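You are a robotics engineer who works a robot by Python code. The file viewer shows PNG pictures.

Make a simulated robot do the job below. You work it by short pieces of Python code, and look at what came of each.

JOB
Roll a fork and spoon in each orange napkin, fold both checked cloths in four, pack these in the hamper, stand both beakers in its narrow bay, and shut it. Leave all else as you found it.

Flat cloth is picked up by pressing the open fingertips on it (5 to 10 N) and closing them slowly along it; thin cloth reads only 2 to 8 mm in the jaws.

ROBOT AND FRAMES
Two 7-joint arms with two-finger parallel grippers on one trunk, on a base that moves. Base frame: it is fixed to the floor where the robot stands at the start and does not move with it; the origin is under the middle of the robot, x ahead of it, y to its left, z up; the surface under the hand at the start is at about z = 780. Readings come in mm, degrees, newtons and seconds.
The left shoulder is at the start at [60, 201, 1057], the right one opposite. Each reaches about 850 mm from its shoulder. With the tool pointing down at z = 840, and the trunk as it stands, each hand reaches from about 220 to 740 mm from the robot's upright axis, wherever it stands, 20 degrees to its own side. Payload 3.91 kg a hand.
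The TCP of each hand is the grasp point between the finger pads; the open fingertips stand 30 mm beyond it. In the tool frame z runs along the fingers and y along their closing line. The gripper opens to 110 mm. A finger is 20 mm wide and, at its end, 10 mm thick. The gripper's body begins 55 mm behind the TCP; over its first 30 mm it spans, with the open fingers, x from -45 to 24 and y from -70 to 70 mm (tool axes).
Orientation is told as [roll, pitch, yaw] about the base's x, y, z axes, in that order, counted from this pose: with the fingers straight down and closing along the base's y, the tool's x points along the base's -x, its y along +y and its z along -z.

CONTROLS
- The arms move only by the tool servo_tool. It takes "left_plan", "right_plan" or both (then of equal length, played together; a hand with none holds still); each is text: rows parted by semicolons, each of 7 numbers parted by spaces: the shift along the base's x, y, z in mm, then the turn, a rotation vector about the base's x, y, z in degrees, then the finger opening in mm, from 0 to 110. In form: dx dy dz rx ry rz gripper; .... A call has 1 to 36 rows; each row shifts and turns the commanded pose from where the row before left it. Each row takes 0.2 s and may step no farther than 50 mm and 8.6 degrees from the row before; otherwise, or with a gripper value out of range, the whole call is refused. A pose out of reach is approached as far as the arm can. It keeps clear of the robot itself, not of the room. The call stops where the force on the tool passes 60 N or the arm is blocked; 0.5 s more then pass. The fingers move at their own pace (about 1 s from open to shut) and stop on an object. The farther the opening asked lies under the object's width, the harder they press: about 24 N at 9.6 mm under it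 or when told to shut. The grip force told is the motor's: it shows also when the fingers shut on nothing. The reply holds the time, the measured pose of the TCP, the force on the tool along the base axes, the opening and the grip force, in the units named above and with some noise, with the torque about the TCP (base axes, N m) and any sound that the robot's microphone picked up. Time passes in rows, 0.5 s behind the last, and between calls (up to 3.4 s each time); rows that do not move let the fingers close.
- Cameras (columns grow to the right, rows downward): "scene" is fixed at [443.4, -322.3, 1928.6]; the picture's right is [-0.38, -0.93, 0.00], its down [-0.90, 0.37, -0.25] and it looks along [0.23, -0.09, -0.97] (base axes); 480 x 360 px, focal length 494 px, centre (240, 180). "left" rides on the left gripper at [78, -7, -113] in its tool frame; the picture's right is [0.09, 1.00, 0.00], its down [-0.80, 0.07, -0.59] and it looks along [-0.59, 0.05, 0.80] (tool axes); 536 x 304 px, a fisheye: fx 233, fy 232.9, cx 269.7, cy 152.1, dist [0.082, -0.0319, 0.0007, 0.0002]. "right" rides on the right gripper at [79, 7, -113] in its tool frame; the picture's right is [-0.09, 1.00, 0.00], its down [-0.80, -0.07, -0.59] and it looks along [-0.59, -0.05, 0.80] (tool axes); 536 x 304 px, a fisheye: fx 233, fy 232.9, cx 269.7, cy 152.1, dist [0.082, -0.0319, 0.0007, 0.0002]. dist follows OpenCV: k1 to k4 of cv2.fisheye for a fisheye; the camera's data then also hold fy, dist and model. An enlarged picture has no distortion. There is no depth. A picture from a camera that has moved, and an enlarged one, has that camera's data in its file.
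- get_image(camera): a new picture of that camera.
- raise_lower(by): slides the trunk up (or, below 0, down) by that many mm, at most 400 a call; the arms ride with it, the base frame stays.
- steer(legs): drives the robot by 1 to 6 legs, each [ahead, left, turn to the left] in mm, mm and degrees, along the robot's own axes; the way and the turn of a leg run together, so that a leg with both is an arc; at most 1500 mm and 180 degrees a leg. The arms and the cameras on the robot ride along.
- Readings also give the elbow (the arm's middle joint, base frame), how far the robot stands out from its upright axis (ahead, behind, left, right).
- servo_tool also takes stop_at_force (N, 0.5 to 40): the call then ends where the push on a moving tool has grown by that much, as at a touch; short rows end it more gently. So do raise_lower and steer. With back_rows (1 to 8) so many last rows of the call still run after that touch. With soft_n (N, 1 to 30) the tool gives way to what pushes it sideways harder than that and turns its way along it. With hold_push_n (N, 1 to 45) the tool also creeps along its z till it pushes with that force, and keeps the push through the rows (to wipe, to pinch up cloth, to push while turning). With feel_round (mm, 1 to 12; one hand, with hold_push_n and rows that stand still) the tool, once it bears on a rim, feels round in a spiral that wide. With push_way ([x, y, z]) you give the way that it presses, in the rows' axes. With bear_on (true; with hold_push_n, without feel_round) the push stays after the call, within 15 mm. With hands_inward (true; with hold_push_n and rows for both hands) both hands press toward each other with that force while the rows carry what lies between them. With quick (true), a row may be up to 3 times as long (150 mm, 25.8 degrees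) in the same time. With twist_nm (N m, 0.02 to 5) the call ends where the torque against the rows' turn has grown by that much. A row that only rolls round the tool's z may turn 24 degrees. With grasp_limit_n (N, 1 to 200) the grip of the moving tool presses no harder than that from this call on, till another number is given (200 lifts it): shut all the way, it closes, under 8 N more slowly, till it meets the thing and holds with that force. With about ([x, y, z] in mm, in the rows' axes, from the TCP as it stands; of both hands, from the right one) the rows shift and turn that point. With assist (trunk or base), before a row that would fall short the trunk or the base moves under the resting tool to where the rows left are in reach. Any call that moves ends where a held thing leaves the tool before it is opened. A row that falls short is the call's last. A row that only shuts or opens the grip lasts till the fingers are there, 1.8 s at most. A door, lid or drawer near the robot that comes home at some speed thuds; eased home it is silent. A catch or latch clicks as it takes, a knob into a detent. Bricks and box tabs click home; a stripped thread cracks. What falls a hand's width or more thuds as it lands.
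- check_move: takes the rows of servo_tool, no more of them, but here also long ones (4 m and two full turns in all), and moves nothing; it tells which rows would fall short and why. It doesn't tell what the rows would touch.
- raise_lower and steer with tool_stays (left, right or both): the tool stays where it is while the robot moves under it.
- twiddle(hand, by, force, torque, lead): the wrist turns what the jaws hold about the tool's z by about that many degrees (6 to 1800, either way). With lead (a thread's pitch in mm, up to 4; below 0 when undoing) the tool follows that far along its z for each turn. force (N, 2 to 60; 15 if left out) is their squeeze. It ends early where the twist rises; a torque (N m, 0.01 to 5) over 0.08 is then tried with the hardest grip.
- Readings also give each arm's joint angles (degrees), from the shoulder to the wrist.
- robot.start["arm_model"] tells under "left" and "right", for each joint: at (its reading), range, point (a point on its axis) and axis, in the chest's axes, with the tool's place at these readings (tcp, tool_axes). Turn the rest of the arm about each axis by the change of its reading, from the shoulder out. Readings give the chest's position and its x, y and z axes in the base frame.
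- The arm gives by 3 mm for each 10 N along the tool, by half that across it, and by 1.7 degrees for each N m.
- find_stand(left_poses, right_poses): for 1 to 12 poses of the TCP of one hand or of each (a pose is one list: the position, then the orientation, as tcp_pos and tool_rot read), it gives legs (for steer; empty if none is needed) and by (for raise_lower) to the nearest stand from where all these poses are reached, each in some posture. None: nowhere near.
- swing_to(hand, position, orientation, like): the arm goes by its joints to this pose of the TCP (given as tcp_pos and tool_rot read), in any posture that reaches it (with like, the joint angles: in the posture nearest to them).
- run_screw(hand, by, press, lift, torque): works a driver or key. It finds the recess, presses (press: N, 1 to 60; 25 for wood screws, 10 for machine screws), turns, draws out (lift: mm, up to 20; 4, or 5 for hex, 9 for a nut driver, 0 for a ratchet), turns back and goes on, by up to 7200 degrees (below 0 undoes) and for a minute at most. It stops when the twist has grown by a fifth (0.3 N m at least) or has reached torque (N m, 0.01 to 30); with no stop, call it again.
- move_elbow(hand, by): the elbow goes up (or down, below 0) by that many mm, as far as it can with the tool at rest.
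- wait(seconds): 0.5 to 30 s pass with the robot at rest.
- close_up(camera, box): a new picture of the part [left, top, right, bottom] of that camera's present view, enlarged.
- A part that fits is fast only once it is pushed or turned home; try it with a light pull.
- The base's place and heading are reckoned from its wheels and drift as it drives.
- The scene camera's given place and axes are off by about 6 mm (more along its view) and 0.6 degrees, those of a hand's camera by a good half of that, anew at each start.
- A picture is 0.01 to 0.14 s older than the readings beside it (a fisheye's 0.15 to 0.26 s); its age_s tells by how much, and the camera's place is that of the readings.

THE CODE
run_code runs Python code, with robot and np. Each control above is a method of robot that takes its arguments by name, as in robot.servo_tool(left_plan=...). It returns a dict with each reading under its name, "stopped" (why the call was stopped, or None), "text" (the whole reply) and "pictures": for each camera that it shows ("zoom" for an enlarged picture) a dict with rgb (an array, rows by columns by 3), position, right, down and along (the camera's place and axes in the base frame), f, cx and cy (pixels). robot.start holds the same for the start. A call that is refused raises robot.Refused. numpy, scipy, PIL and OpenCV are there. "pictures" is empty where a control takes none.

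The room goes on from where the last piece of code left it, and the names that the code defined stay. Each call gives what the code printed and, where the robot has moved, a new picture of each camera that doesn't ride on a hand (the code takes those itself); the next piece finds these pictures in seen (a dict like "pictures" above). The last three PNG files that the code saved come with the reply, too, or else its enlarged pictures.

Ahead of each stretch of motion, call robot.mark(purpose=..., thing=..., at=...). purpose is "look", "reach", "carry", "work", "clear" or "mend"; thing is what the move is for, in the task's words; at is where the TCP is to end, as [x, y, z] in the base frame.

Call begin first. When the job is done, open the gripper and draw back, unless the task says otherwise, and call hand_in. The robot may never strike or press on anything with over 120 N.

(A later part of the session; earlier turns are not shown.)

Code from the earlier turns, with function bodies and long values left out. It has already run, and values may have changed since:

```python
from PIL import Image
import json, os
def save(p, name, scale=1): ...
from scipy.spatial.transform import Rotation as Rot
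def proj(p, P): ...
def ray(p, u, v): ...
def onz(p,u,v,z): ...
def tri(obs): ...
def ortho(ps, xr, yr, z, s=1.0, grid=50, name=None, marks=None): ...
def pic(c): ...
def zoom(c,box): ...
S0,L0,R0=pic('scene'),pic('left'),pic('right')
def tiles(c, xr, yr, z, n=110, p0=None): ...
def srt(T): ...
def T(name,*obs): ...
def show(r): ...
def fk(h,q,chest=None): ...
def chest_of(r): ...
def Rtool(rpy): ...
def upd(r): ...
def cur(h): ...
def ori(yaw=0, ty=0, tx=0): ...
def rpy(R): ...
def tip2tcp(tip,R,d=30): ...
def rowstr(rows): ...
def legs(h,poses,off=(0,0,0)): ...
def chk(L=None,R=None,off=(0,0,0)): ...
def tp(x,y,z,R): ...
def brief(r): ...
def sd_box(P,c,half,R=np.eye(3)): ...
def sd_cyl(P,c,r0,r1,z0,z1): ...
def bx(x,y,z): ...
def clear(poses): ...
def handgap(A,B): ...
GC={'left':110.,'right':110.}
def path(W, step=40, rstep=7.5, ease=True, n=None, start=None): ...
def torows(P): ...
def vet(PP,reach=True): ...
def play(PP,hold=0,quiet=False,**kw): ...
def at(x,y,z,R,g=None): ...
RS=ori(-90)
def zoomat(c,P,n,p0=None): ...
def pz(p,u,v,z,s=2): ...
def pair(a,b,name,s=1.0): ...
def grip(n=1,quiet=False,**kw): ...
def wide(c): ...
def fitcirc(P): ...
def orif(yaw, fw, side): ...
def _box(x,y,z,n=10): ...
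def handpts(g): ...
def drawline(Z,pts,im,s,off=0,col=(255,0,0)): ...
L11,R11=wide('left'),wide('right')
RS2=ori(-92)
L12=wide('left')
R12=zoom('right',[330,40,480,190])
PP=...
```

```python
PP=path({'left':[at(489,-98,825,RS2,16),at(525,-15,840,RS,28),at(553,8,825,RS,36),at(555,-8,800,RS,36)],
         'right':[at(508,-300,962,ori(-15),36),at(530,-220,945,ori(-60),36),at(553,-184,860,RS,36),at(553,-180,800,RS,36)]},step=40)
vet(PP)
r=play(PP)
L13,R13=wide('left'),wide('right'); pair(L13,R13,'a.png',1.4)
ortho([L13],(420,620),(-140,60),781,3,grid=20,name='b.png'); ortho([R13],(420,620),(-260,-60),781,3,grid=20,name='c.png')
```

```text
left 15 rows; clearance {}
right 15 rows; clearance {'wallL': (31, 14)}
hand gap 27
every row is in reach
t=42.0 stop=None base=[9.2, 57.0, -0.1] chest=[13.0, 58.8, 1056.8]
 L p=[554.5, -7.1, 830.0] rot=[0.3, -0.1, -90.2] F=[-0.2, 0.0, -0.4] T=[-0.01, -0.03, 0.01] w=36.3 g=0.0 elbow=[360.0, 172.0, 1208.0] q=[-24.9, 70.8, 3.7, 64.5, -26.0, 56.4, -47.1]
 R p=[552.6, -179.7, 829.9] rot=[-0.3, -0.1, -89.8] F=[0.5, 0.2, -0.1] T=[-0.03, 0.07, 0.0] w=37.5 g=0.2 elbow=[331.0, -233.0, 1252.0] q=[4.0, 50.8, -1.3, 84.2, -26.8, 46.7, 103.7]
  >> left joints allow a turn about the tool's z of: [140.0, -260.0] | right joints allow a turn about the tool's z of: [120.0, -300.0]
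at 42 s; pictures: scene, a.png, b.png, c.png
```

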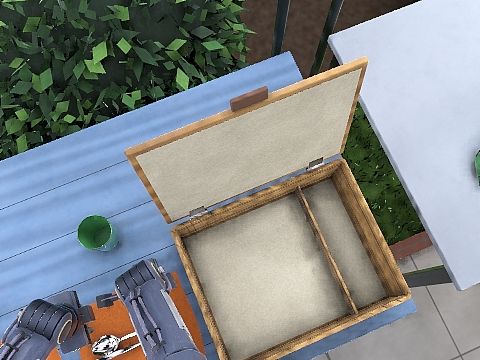

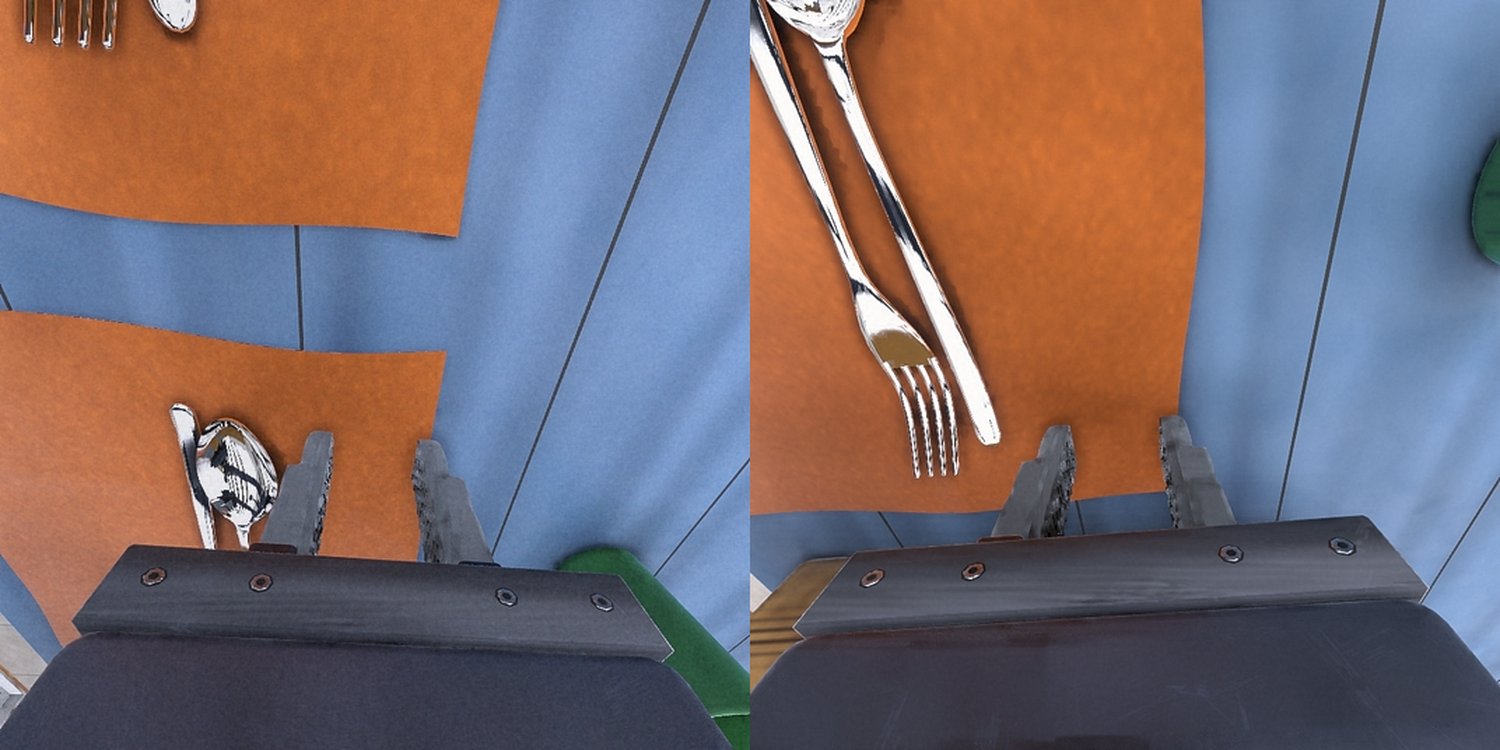

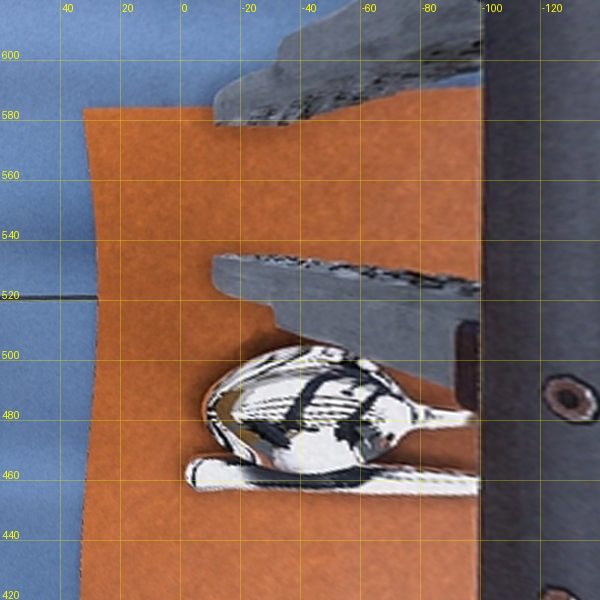

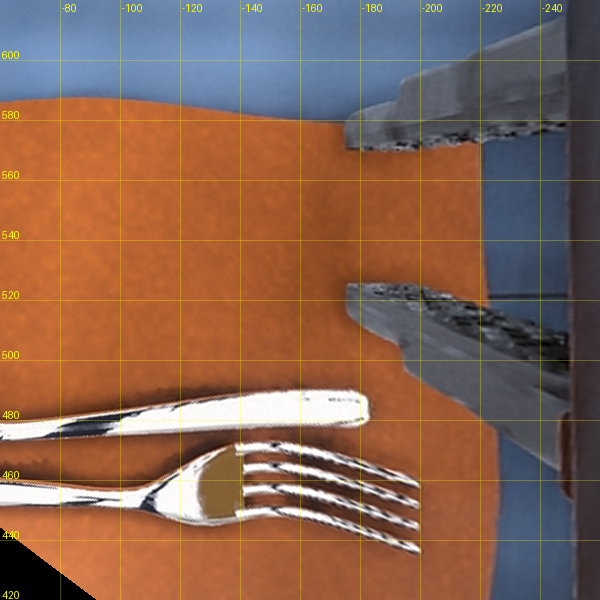

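```python
r=play(path({'left':[at(555,-8,783.5,RS,36)],'right':[at(553,-180,783.5,RS,36)]},step=14),quiet=True)
r=upd(robot.servo_tool(left_plan=rowstr([[0]*6+[36]]*3),right_plan=rowstr([[0]*6+[36]]*3),hold_push_n=7)); brief(r)
```

```text
t=44.1 stop=None base=[9.1, 57.0, -0.1] chest=[11.7, 59.1, 1057.3]
 L p=[555.5, -8.3, 811.3] rot=[0.0, 0.0, -89.7] F=[-2.1, 0.1, 8.6] T=[-0.01, -0.1, 0.01] w=36.0 g=0.1 elbow=[365.0, 167.0, 1194.0] q=[-24.5, 73.5, 3.4, 62.9, -26.0, 55.6, -46.8]
 R p=[554.1, -179.5, 811.3] rot=[0.3, 0.0, -90.2] F=[-0.7, -0.3, 9.6] T=[-0.02, 0.12, 0.0] w=33.9 g=0.9 elbow=[339.0, -236.0, 1239.0] q=[5.4, 53.2, -0.5, 83.6, -28.5, 44.5, 105.1]
  >> left joints allow a turn about the tool's z of: [140.0, -260.0] | right joints allow a turn about the tool's z of: [120.0, -300.0]
at 44 s; pictures: scene
```

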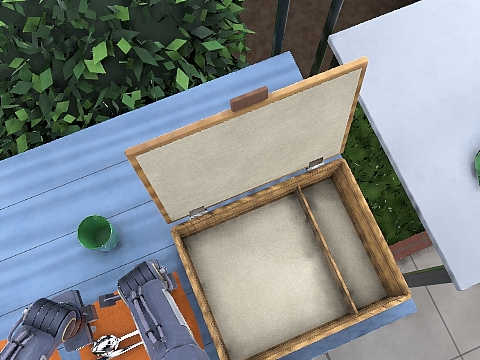

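```python
def pinch(hands,shift={},g0=None,N=7,dg=4.5,**kw):
    plans={}
    g0=g0 or max(GC[h] for h in hands); n=int(np.ceil(g0/dg))
    for h in hands:
        s=np.array(shift.get(h,(0,0,0)),float)
        rows=[list(s/(n-1) if i<n-1 else 0*s)+[0,0,0,max(0,GC[h]*(1-(i+1)/n))] for i in range(n)]+[[0]*7]*2
        plans[h+'_plan']=rowstr(rows); GC[h]=0
    r=upd(robot.servo_tool(hold_push_n=N,**plans,**kw)); brief(r); return r
r=pinch(['left','right'],{'left':(-15,0,0),'right':(-14,0,0)})
L14,R14=zoom('left',[150,0,390,200]),zoom('right',[150,0,390,200]); pair(L14,R14,'a.png',1.4)
```

```text
t=51.5 stop=None base=[9.2, 57.0, -0.1] chest=[12.2, 59.0, 1057.2]
 L p=[541.5, -8.9, 811.4] rot=[0.0, 0.3, -89.9] F=[0.5, 0.2, 5.5] T=[0.01, -0.08, 0.02] w=7.2 g=8.3 elbow=[361.0, 167.0, 1203.0] q=[-25.4, 72.0, 3.0, 66.8, -26.4, 53.7, -45.1]
 R p=[540.6, -180.0, 811.3] rot=[0.1, 0.2, -90.0] F=[-0.5, -0.2, 9.2] T=[-0.05, 0.0, 0.0] w=7.5 g=8.7 elbow=[334.0, -237.0, 1246.0] q=[5.2, 51.6, -1.1, 87.1, -28.6, 42.6, 105.4]
  >> left joints allow a turn about the tool's z of: [140.0, -260.0] | right joints allow a turn about the tool's z of: [130.0, -300.0]
at 52 s; pictures: scene, a.png
```

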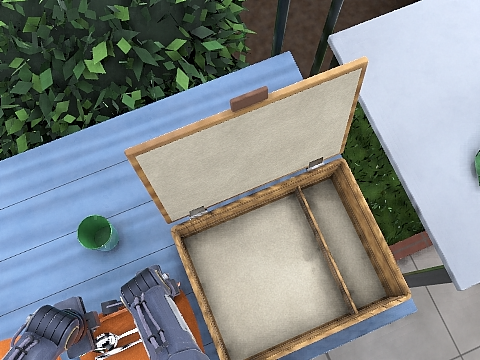

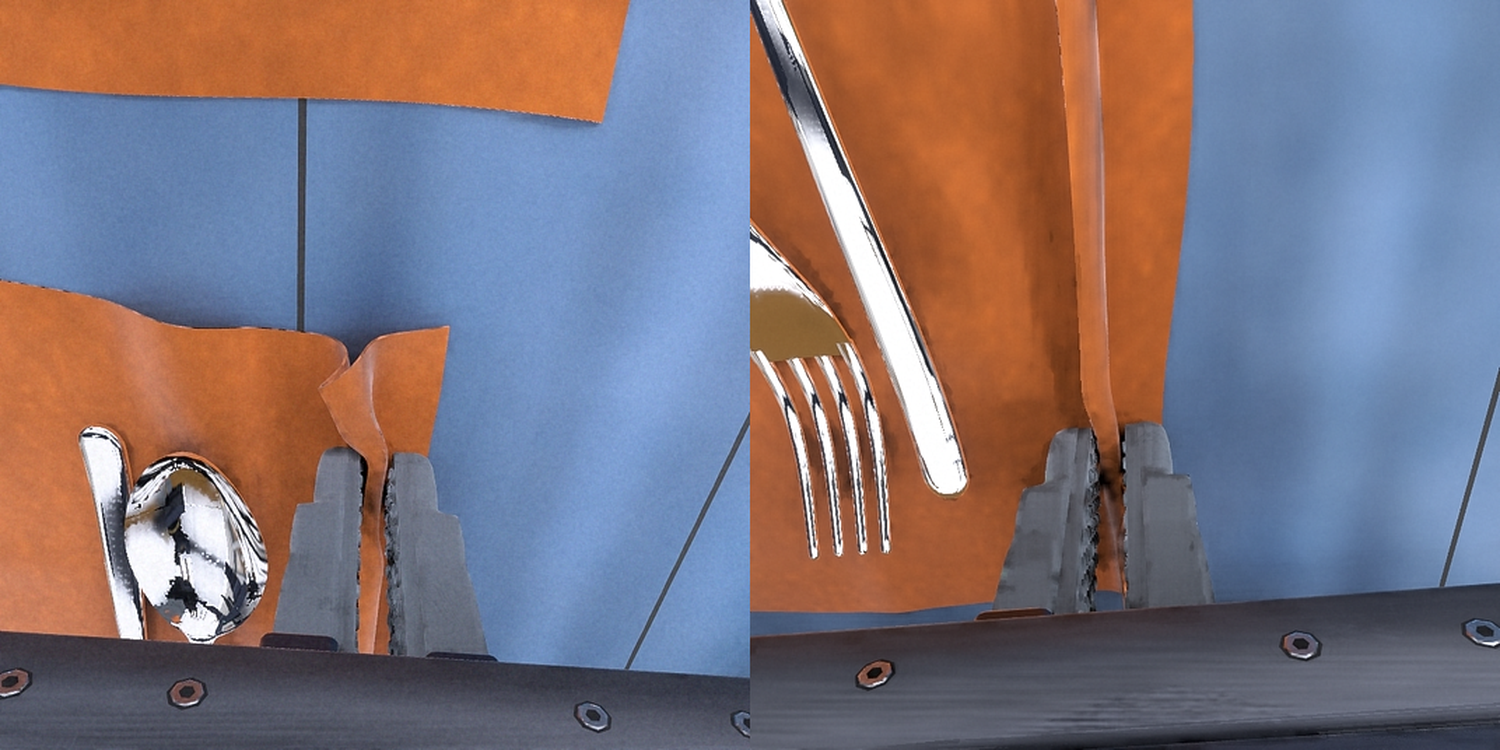

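```python
robot.mark(purpose='work',thing='right orange napkin',at=[448,-95,832])
def both(pts,yl,yr,yawl=-90,yawr=-90,g=None):
    return {'left':[at(p[0],yl,p[1],ori(yawl,p[2]),p[3] if len(p)>3 else g) for p in pts],'right':[at(p[0],yr,p[1],ori(yawr,p[2]),p[3] if len(p)>3 else g) for p in pts]}
r=grip(2,left=0,right=0)
PP=path(both([(535,803,4),(515,819,12),(490,818,24),(468,809,35)],-9,-180),step=12,rstep=5)
vet(PP)
r=play(PP)
L15,R15=zoom('left',[130,0,410,200]),zoom('right',[130,0,410,200]); pair(L15,R15,'a.png',1.4)
S15=zoom('scene',[60,270,200,360]); save(S15,'b.png',2)
```

```text
t=52.0 stop=None base=[9.2, 57.0, -0.1] chest=[12.1, 59.0, 1057.2]
 L p=[541.5, -8.9, 811.4] rot=[0.0, 0.3, -89.9] F=[0.5, 0.4, 5.9] T=[0.0, -0.06, 0.02] w=7.2 g=8.4 elbow=[361.0, 167.0, 1203.0] q=[-25.4, 72.0, 3.0, 66.8, -26.4, 53.7, -45.1]
 R p=[540.6, -179.9, 811.3] rot=[0.1, 0.2, -90.0] F=[-0.2, -0.3, 8.8] T=[-0.04, 0.0, 0.0] w=7.5 g=8.8 elbow=[334.0, -237.0, 1246.0] q=[5.2, 51.6, -1.2, 87.1, -28.6, 42.6, 105.4]
  >> left joints allow a turn about the tool's z of: [140.0, -260.0] | right joints allow a turn about the tool's z of: [130.0, -300.0]
left 11 rows; clearance {}
right 11 rows; clearance {'wallL': (32, 2), 'wallN': (40, 11)}
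hand gap 27
every row is in reach
t=54.8 stop=None base=[9.2, 57.0, -0.1] chest=[11.9, 58.7, 1057.9]
 L p=[449.7, -7.9, 830.3] rot=[34.8, -0.2, -90.0] F=[-0.2, -0.2, -0.6] T=[0.01, -0.05, 0.02] w=1.8 g=24.1 elbow=[153.0, -1.0, 1256.0] q=[-75.2, 73.5, -40.9, 109.0, -40.6, 0.9, 6.4]
 R p=[449.7, -180.5, 830.1] rot=[34.7, -0.2, -90.0] F=[0.3, 0.2, 0.0] T=[-0.01, 0.04, -0.01] w=7.2 g=8.0 elbow=[303.0, -89.0, 1297.0] q=[-29.5, 52.4, -48.4, 131.0, -29.4, -33.3, 121.1]
  >> left joints allow a turn about the tool's z of: [300.0, -360.0] | right joints allow a turn about the tool's z of: [220.0, -20.0]
at 55 s; pictures: scene, a.png, b.png
```

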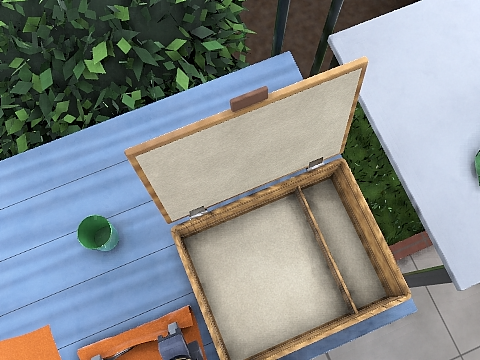

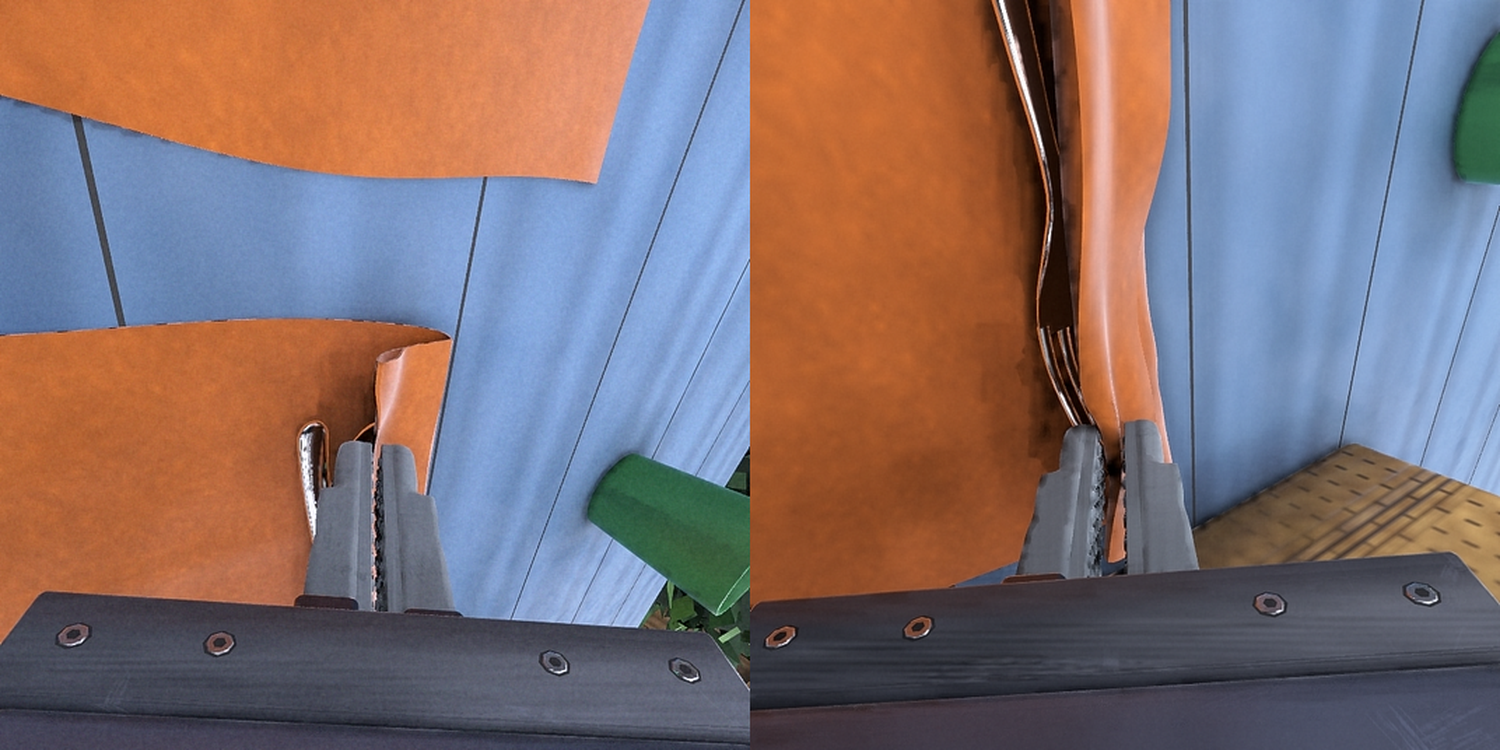

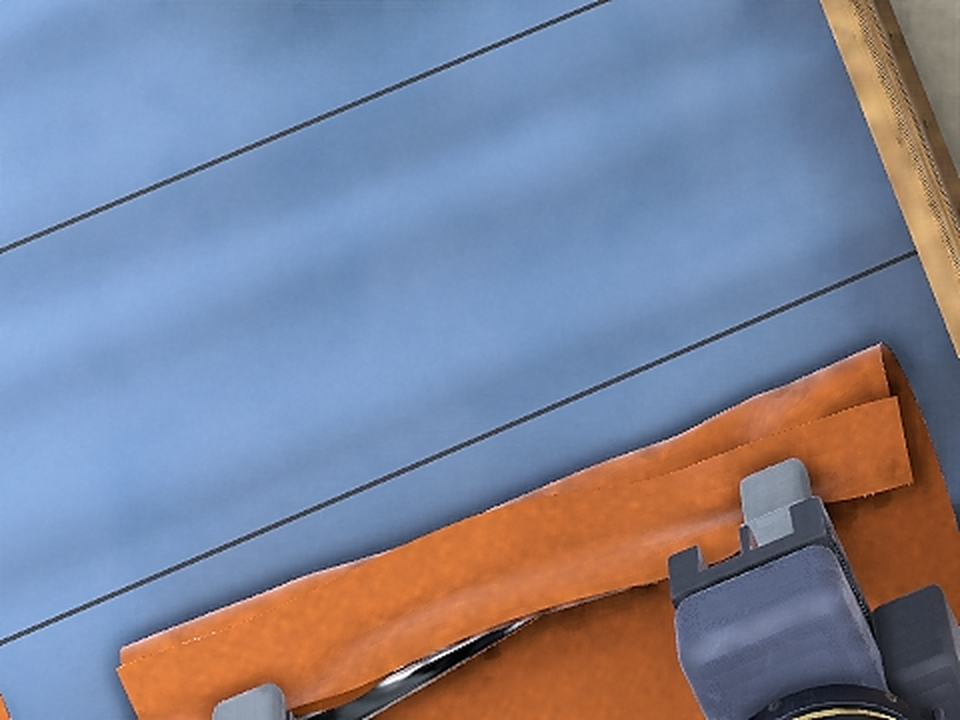

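```python
Cs=S0['position']
a_=np.array([650-11.5,-80+10.5,780])-Cs; b_=np.array([650,-80,780])-Cs
Rs_=Rot.align_vectors([b_/np.linalg.norm(b_)],[a_/np.linalg.norm(a_)])[0].as_matrix()
def fixS(p):
    q=dict(p)
    for k in ('right','down','along'): q[k]=Rs_@p[k]
    return q
def sceneA(name,z=795,xr=(380,620),yr=(-260,80)):
    T_=[fixS(zoom('scene',b)) for b in ([40,250,140,325],[120,250,220,325],[40,285,140,360],[120,285,220,360])]
    ortho(T_,xr,yr,z,3.5,grid=20,name=name)
sceneA('a.png')
ortho([L15],(380,560),(-100,60),790,4,grid=20,name='b.png'); ortho([R15],(380,560),(-240,-60),795,4,grid=20,name='c.png')
```

```text
at 55 s; pictures: a.png, b.png, c.png
```

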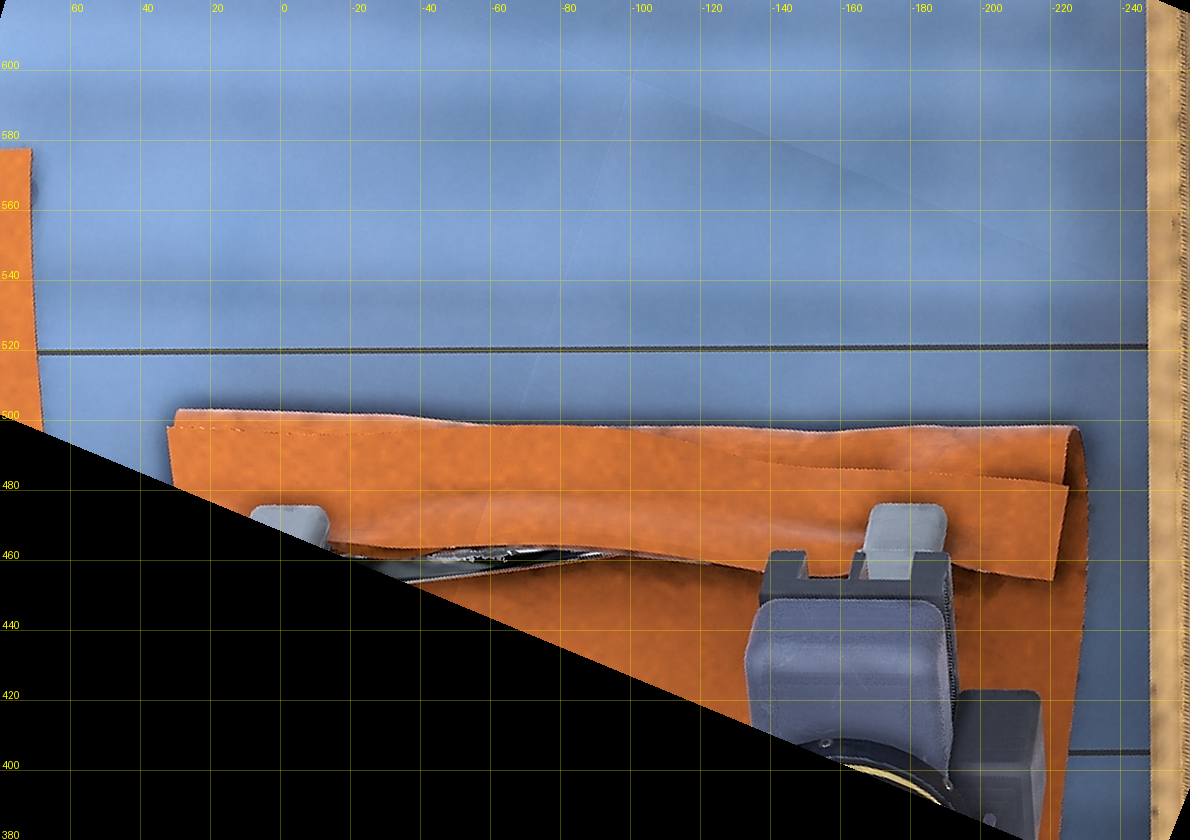

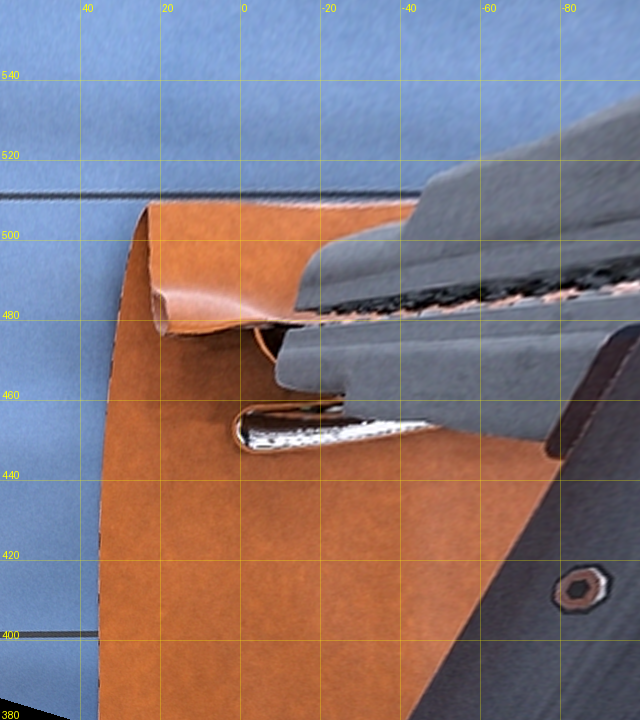

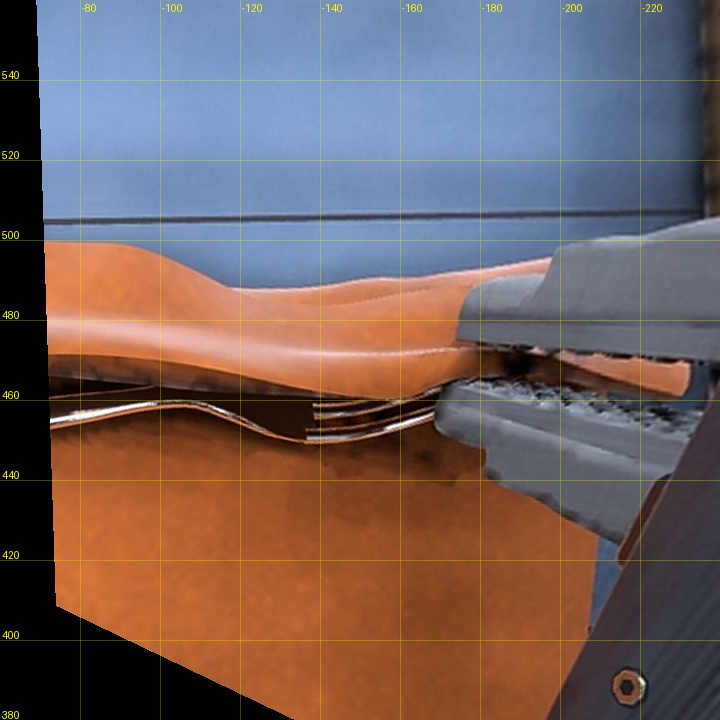

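```python
PP=path(both([(453,806,35)],-8,-180),step=8)
r=play(PP)
L16,R16=zoom('left',[130,0,410,200]),zoom('right',[130,0,410,200]); pair(L16,R16,'a.png',1.4)
robot.mark(purpose='clear',thing='right orange napkin',at=[400,-95,870])
r=upd(robot.servo_tool(left_plan='1 0 2 0 0 0 14; 0 0 1 0 0 0 16',right_plan='1 0 2 0 0 0 16; 0 0 1 0 0 0 18')); GC.update(left=16,right=18); brief(r)
L17,R17=zoom('left',[130,0,410,200]),zoom('right',[130,0,410,200]); pair(L17,R17,'b.png',1.4)
```

```text
t=55.7 stop=None base=[9.2, 57.0, -0.1] chest=[11.8, 58.7, 1057.9]
 L p=[436.2, -8.5, 831.2] rot=[34.9, 0.3, -90.1] F=[-0.2, 0.2, -0.7] T=[-0.03, -0.07, -0.01] w=1.8 g=24.2 elbow=[139.0, -4.0, 1256.0] q=[-77.7, 73.7, -41.2, 110.8, -39.7, 0.9, 7.1]
 R p=[435.6, -179.7, 830.5] rot=[35.3, 0.2, -90.1] F=[0.7, -0.2, -0.3] T=[0.03, 0.04, 0.02] w=7.2 g=8.0 elbow=[303.0, -88.0, 1297.0] q=[-29.7, 52.5, -48.9, 133.9, -28.0, -36.7, 119.5]
  >> left joints allow a turn about the tool's z of: [300.0, -360.0] | right joints allow a turn about the tool's z of: [220.0, -10.0]
t=56.6 stop=None base=[9.2, 57.0, -0.1] chest=[11.8, 58.7, 1057.9]
 L p=[437.4, -8.5, 833.4] rot=[35.2, 0.1, -90.0] F=[-0.2, 0.1, -0.5] T=[-0.02, -0.06, 0.0] w=15.6 g=0.0 elbow=[138.0, -4.0, 1256.0] q=[-78.0, 73.6, -41.6, 110.9, -39.7, 0.7, 7.2]
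 R p=[436.2, -179.8, 833.3] rot=[35.2, 0.2, -90.1] F=[0.0, 0.0, -0.3] T=[0.0, -0.01, -0.01] w=18.0 g=0.0 elbow=[300.0, -90.0, 1300.0] q=[-29.8, 51.7, -49.0, 133.9, -28.4, -35.8, 119.6]
  >> left joints allow a turn about the tool's z of: [300.0, -360.0] | right joints allow a turn about the tool's z of: [220.0, -20.0]
at 57 s; pictures: scene, a.png, b.png
```

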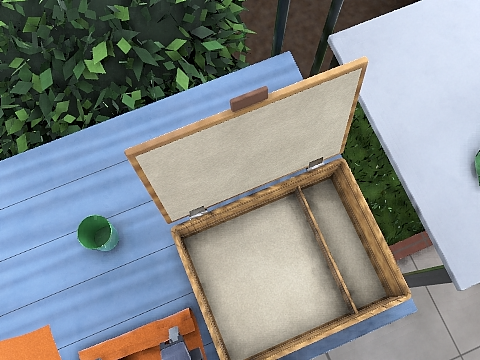

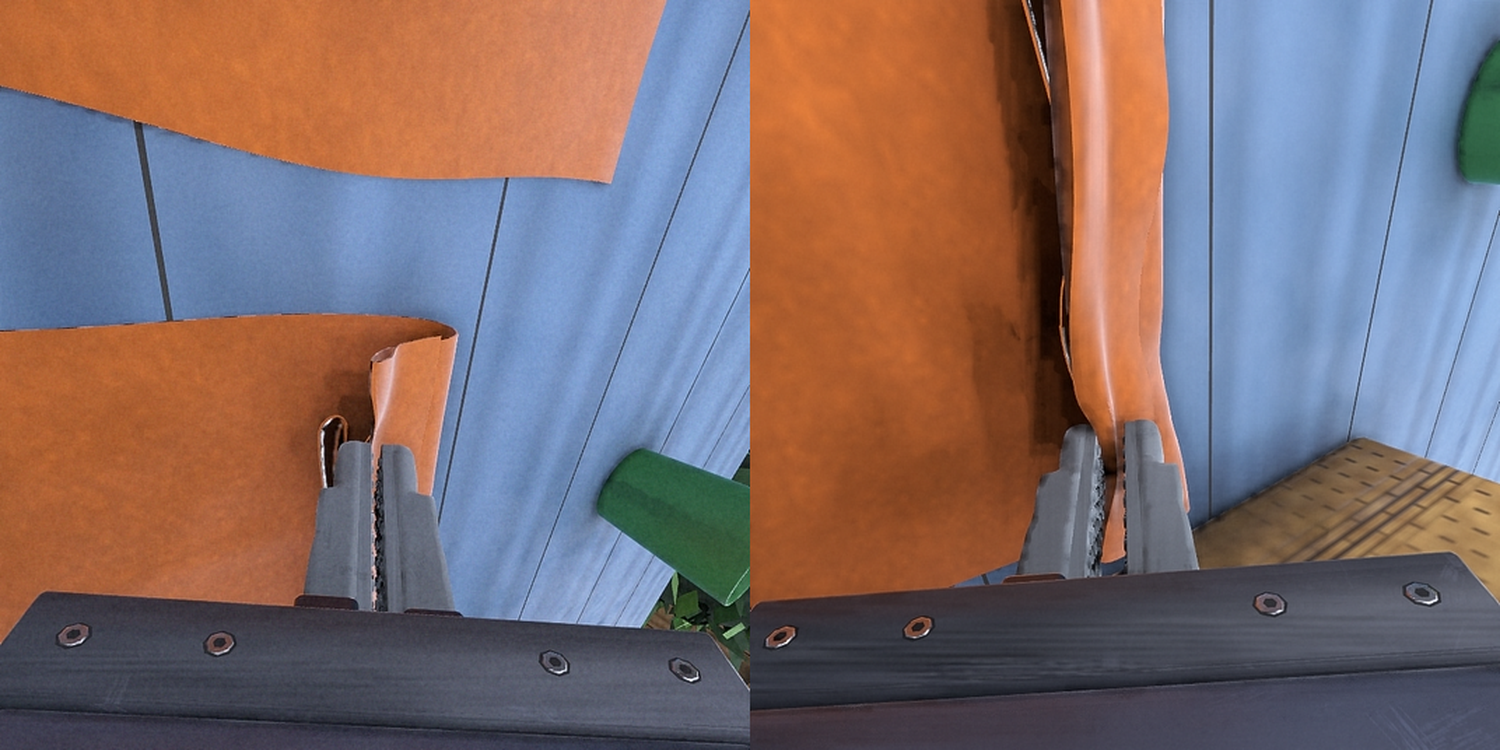

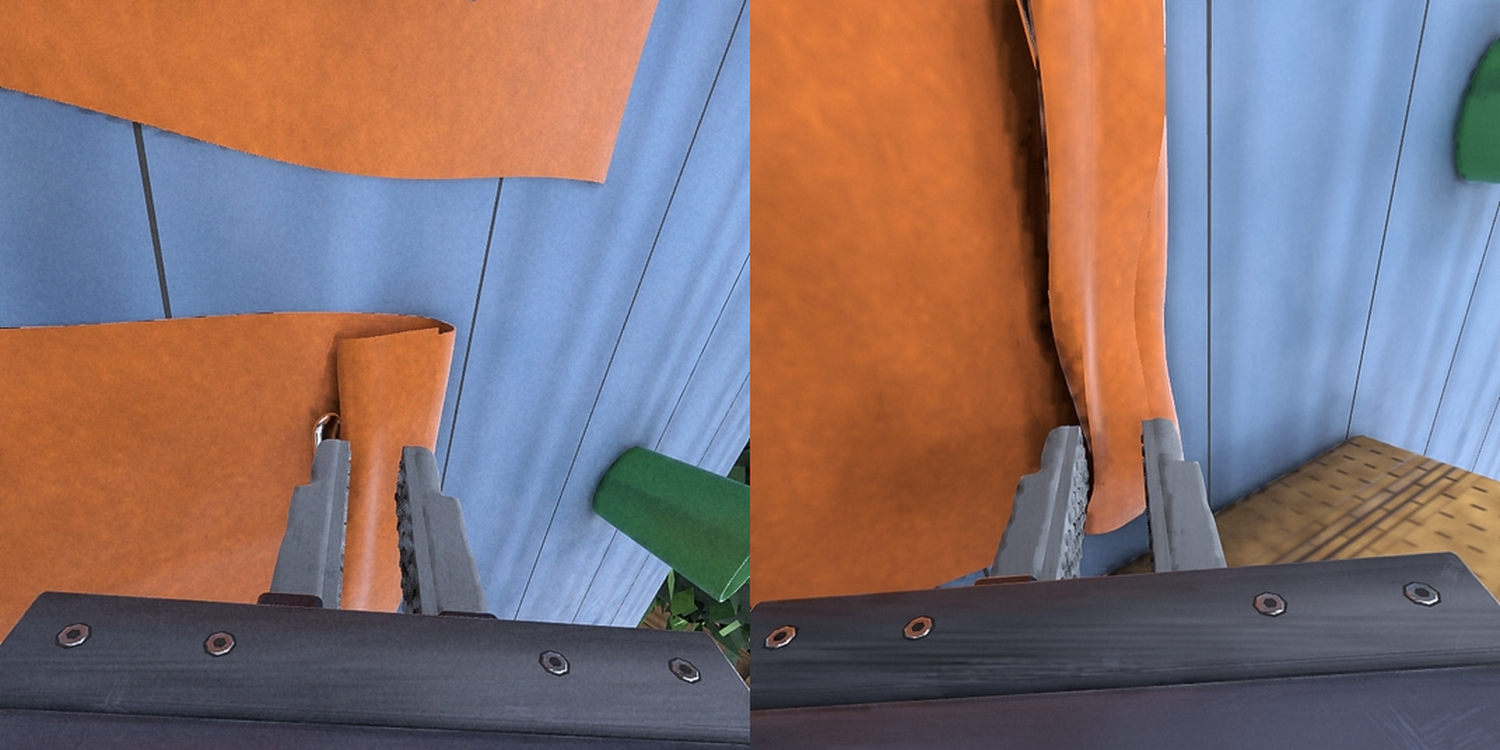

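```python
PP=path(both([(438,822,33,20),(390,835,18,28),(347,812,0,30)],-8,-180),step=28,rstep=6)
vet(PP)
robot.mark(purpose='reach',thing='right orange napkin',at=[345,-95,811])
r=play(PP)
L18,R18=wide('left'),wide('right'); pair(L18,R18,'a.png',1.4)
ortho([L18],(290,540),(-140,60),781,3,grid=20,name='b.png'); Lb=Image.open('b.png'); ortho([R18],(290,540),(-260,-60),781,3,grid=20,name='b.png'); Rb=Image.open('b.png')
def cat(ims,name):
    ims=[Image.open(i).copy() if isinstance(i,str) else i for i in ims]
    o=Image.new('RGB',(sum(i.width for i in ims),max(i.height for i in ims))); x=0
    for i in ims: o.paste(i,(x,0)); x+=i.width
    o.save(name)
def orthoLR(L,R,xr,yl,yr,z,name,s=3):
    ortho(L,xr,yl,z,s,grid=20,name='_l.png'); ortho(R,xr,yr,z,s,grid=20,name='_r.png'); cat(['_l.png','_r.png'],name); os.remove('_l.png'); os.remove('_r.png')
orthoLR([L18],[R18],(290,540),(-140,60),(-260,-60),781,'b.png')
sceneA('c.png')
```

```text
left 8 rows; clearance {}
right 8 rows; clearance {'wallL': (32, 0), 'wallN': (32, 3)}
hand gap 27
every row is in reach
t=58.9 stop=None base=[9.2, 57.0, -0.1] chest=[11.9, 58.6, 1057.7]
 L p=[346.4, -8.1, 842.8] rot=[-0.1, -0.2, -90.2] F=[-0.1, 0.1, 0.1] T=[-0.03, -0.02, 0.01] w=28.8 g=0.1 elbow=[276.0, 157.0, 1306.0] q=[-41.6, 54.4, 0.5, 107.9, -27.3, 34.3, -23.3]
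 R p=[347.0, -180.4, 841.8] rot=[0.0, 0.1, -90.0] F=[0.2, 0.1, 0.1] T=[-0.01, 0.02, 0.0] w=28.2 g=0.0 elbow=[239.0, -232.0, 1336.0] q=[-3.6, 30.1, -13.4, 129.5, -36.7, 22.2, 116.3]
  >> left joints allow a turn about the tool's z of: [180.0, -270.0] | right joints allow a turn about the tool's z of: [150.0, -320.0]
at 59 s; pictures: scene, a.png, b.png, c.png
```

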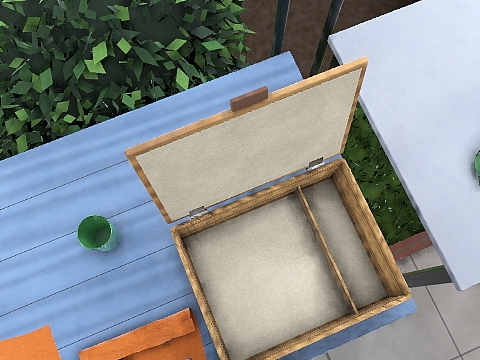

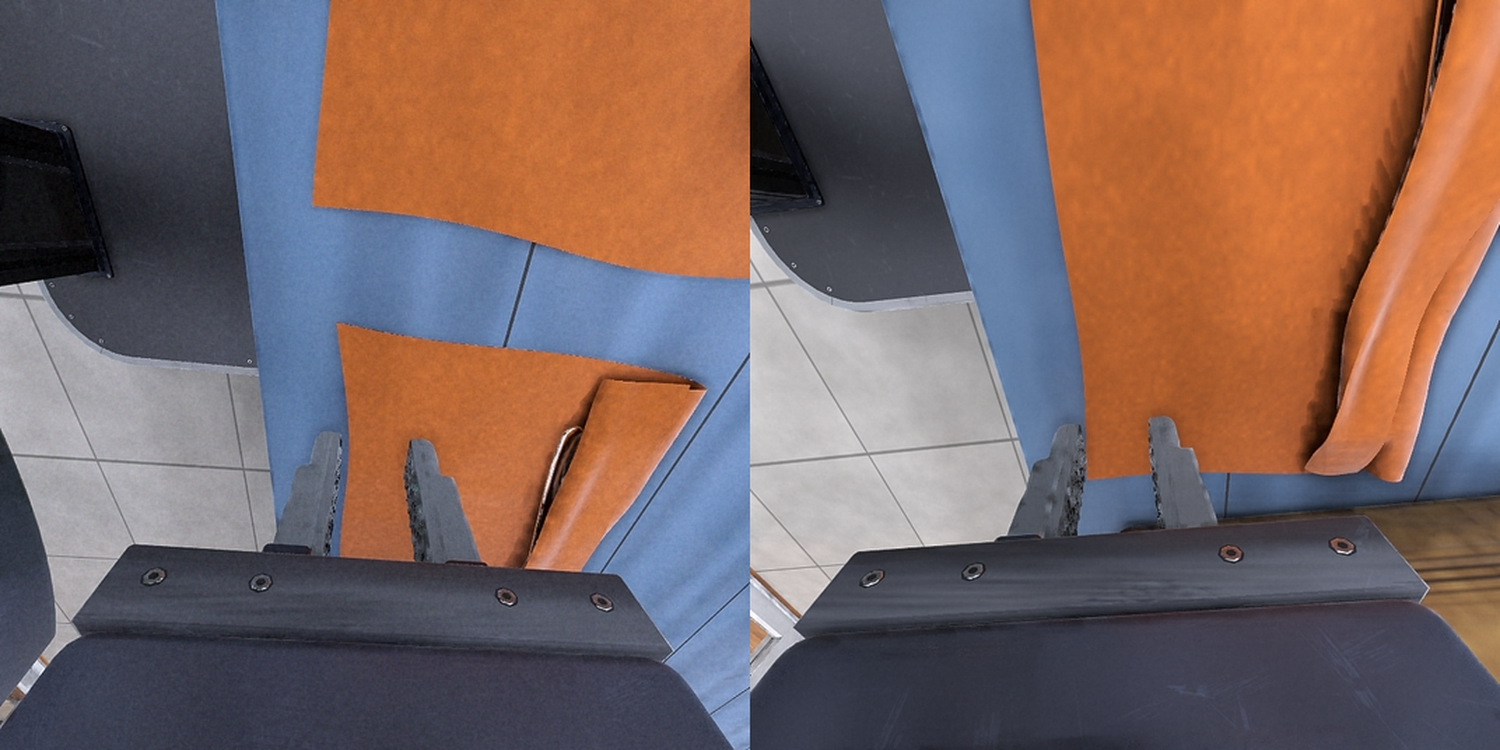

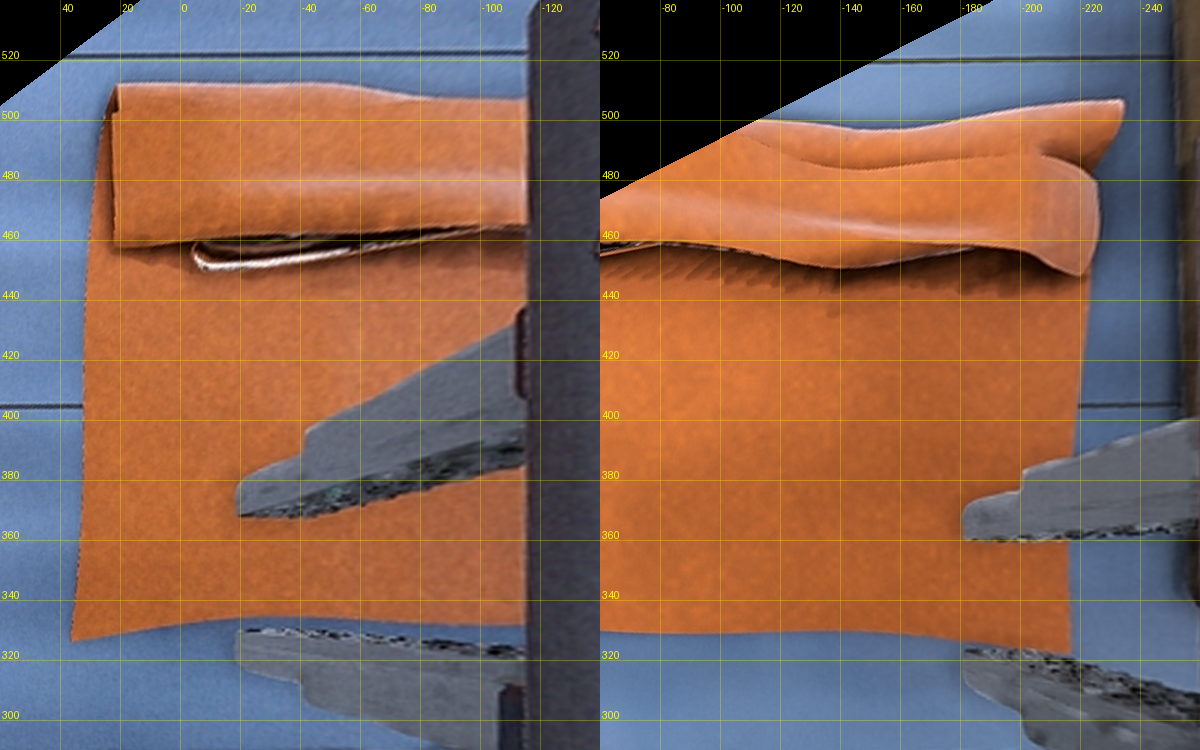

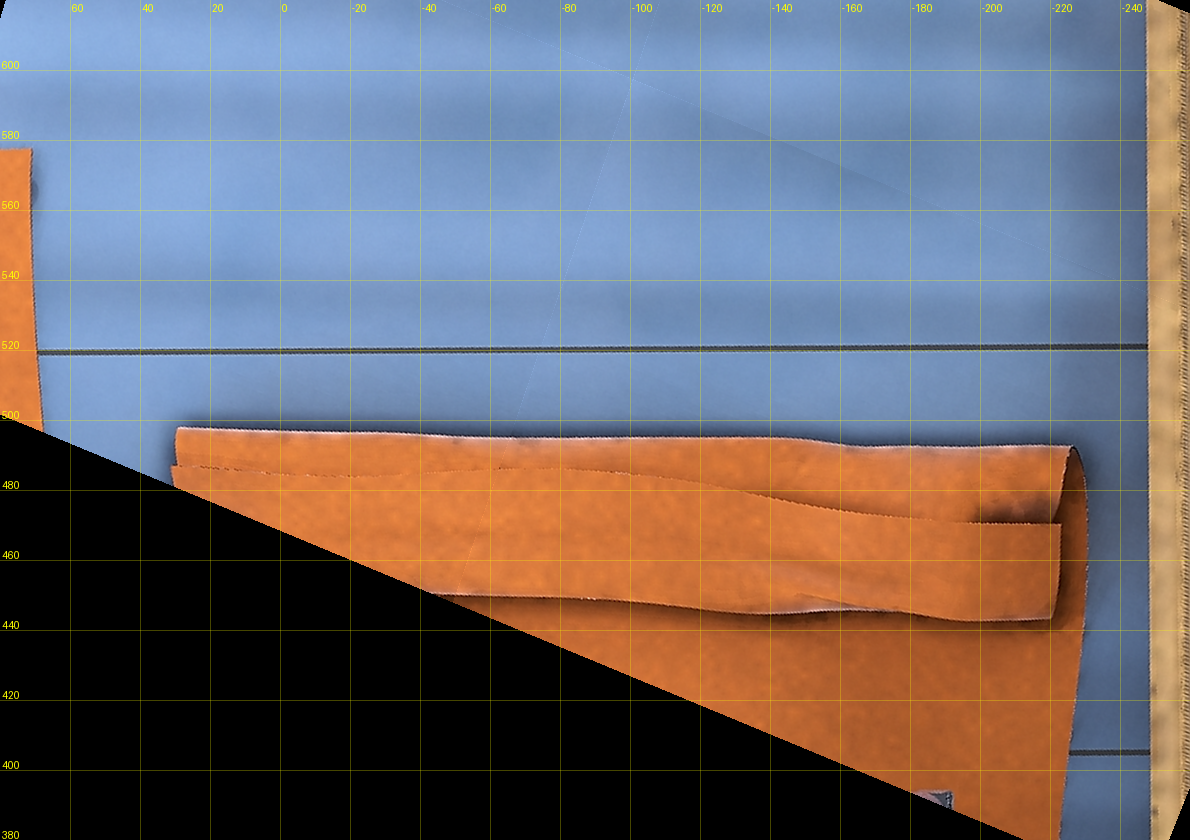

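```python
def touch(hands,N=7,n=2):
    r=upd(robot.servo_tool(hold_push_n=N,**{h+'_plan':rowstr([[0]*6+[GC[h]]]*n) for h in hands})); return r
def pinch2(hands,shift={},N=7,dg=6,pre=2,post=1,**kw):
    plans={}
    g0=max(GC[h] for h in hands); n=int(np.ceil(g0/dg))
    for h in hands:
        s=np.array(shift.get(h,(0,0,0)),float)
        rows=[[0]*6+[GC[h]]]*pre+[list(s/(n-1) if i<n-1 else 0*s)+[0,0,0,max(0,GC[h]*(1-(i+1)/n))] for i in range(n)]+[[0]*7]*post
        plans[h+'_plan']=rowstr(rows); GC[h]=0
    r=upd(robot.servo_tool(hold_push_n=N,**plans,**kw)); brief(r); return r
r=play(path({'left':[at(352,-8,782.3,RS,29)],'right':[at(348,-180,782.3,RS,29)]},step=16),quiet=True)
r=pinch2(['left','right'],{'left':(11,0,0),'right':(11,0,0)})
L19,R19=zoom('left',[150,0,390,200]),zoom('right',[150,0,390,200]); pair(L19,R19,'a.png',1.4)
```

```text
t=66.7 stop=None base=[9.2, 57.0, -0.1] chest=[11.5, 58.9, 1057.7]
 L p=[363.0, -8.3, 811.3] rot=[-0.2, 0.3, -89.9] F=[-1.5, 0.0, 6.3] T=[-0.07, -0.04, 0.01] w=2.1 g=5.1 elbow=[295.0, 143.0, 1281.0] q=[-39.9, 59.9, -0.8, 104.3, -28.5, 32.3, -24.0]
 R p=[359.1, -179.6, 811.2] rot=[-0.1, -0.2, -89.8] F=[-0.8, 0.7, 5.7] T=[-0.01, 0.02, 0.01] w=1.8 g=16.1 elbow=[275.0, -221.0, 1315.0] q=[-4.0, 37.5, -15.7, 126.5, -37.5, 17.5, 117.3]
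  >> left joints allow a turn about the tool's z of: [180.0, -270.0] | right joints allow a turn about the tool's z of: [150.0, -320.0]
at 67 s; pictures: scene, a.png
```

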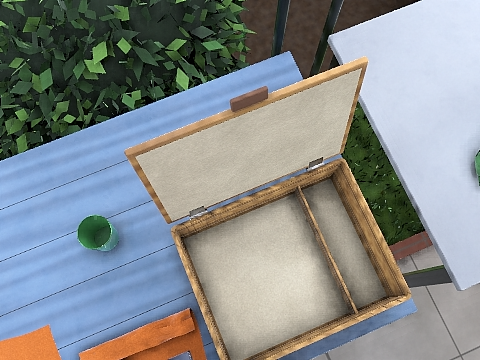

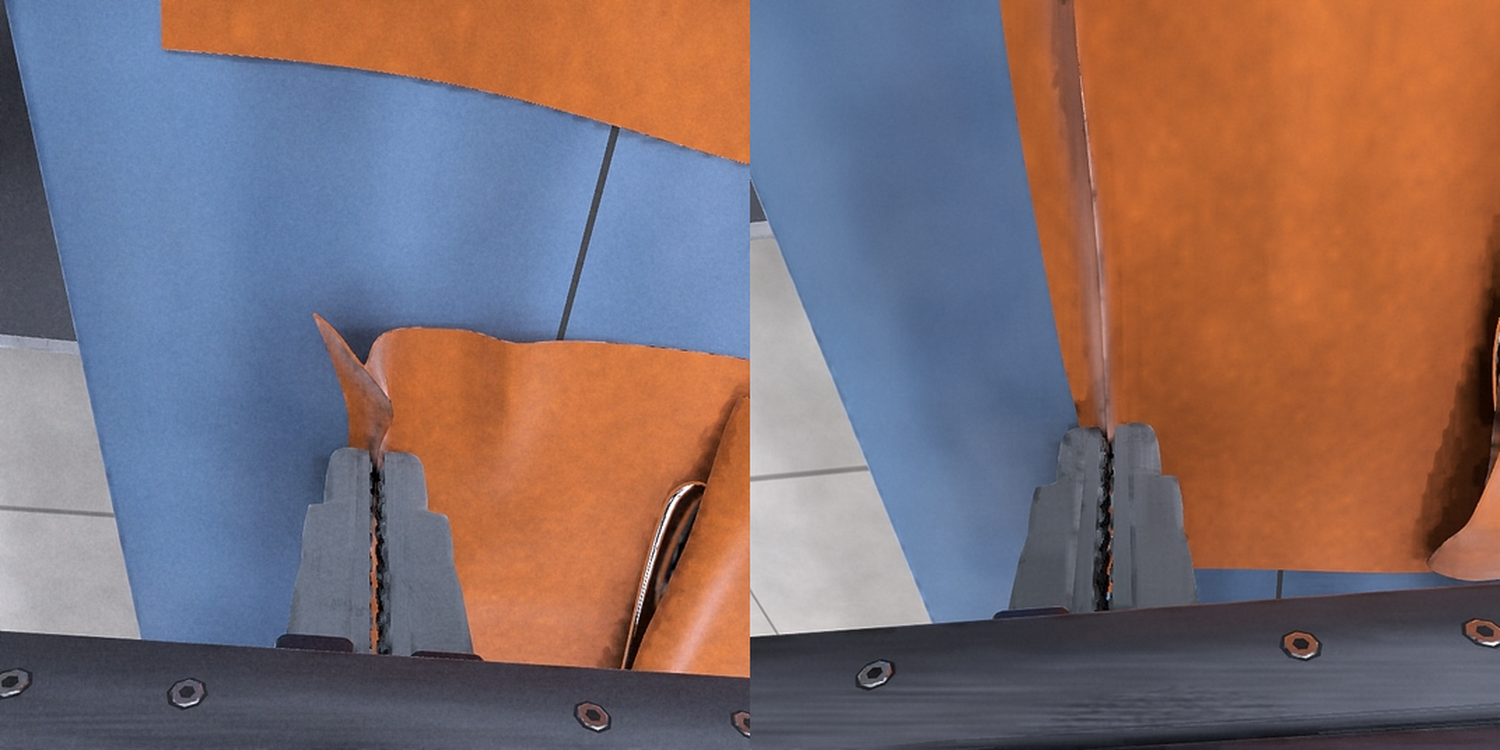

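```python
robot.mark(purpose='work',thing='right orange napkin',at=[528,-95,825])
PP=path(both([(368,802,0),(395,836,-3),(440,848,-9),(485,836,-16),(508,814,-22),(516,799,-25)],-8,-180),step=17,rstep=5)
vet(PP)
r=play(PP)
L20,R20=zoom('left',[130,0,410,200]),zoom('right',[130,0,410,200]); pair(L20,R20,'a.png',1.4)
```

```text
left 15 rows; clearance {}
right 15 rows; clearance {'wallL': (32, 1), 'wallN': (32, 1), 'lid': (39, 15)}
hand gap 27
every row is in reach
t=70.3 stop=None base=[9.2, 57.0, -0.1] chest=[13.3, 58.8, 1056.5]
 L p=[529.0, -7.4, 822.9] rot=[-24.8, -0.1, -89.9] F=[0.0, -0.3, -0.3] T=[-0.06, 0.01, 0.03] w=2.1 g=5.5 elbow=[385.0, 168.0, 1137.0] q=[-20.0, 82.6, 9.6, 42.7, -16.1, 86.3, -56.1]
 R p=[528.9, -180.0, 823.5] rot=[-25.0, -0.2, -90.3] F=[0.0, 0.4, -0.1] T=[0.04, -0.01, -0.01] w=1.8 g=16.8 elbow=[367.0, -215.0, 1200.0] q=[3.7, 61.7, -2.9, 65.9, -18.6, 77.3, 97.2]
  >> left joints allow a turn about the tool's z of: [120.0, -250.0] | right joints allow a turn about the tool's z of: [110.0, -290.0]
at 70 s; pictures: scene, a.png
```

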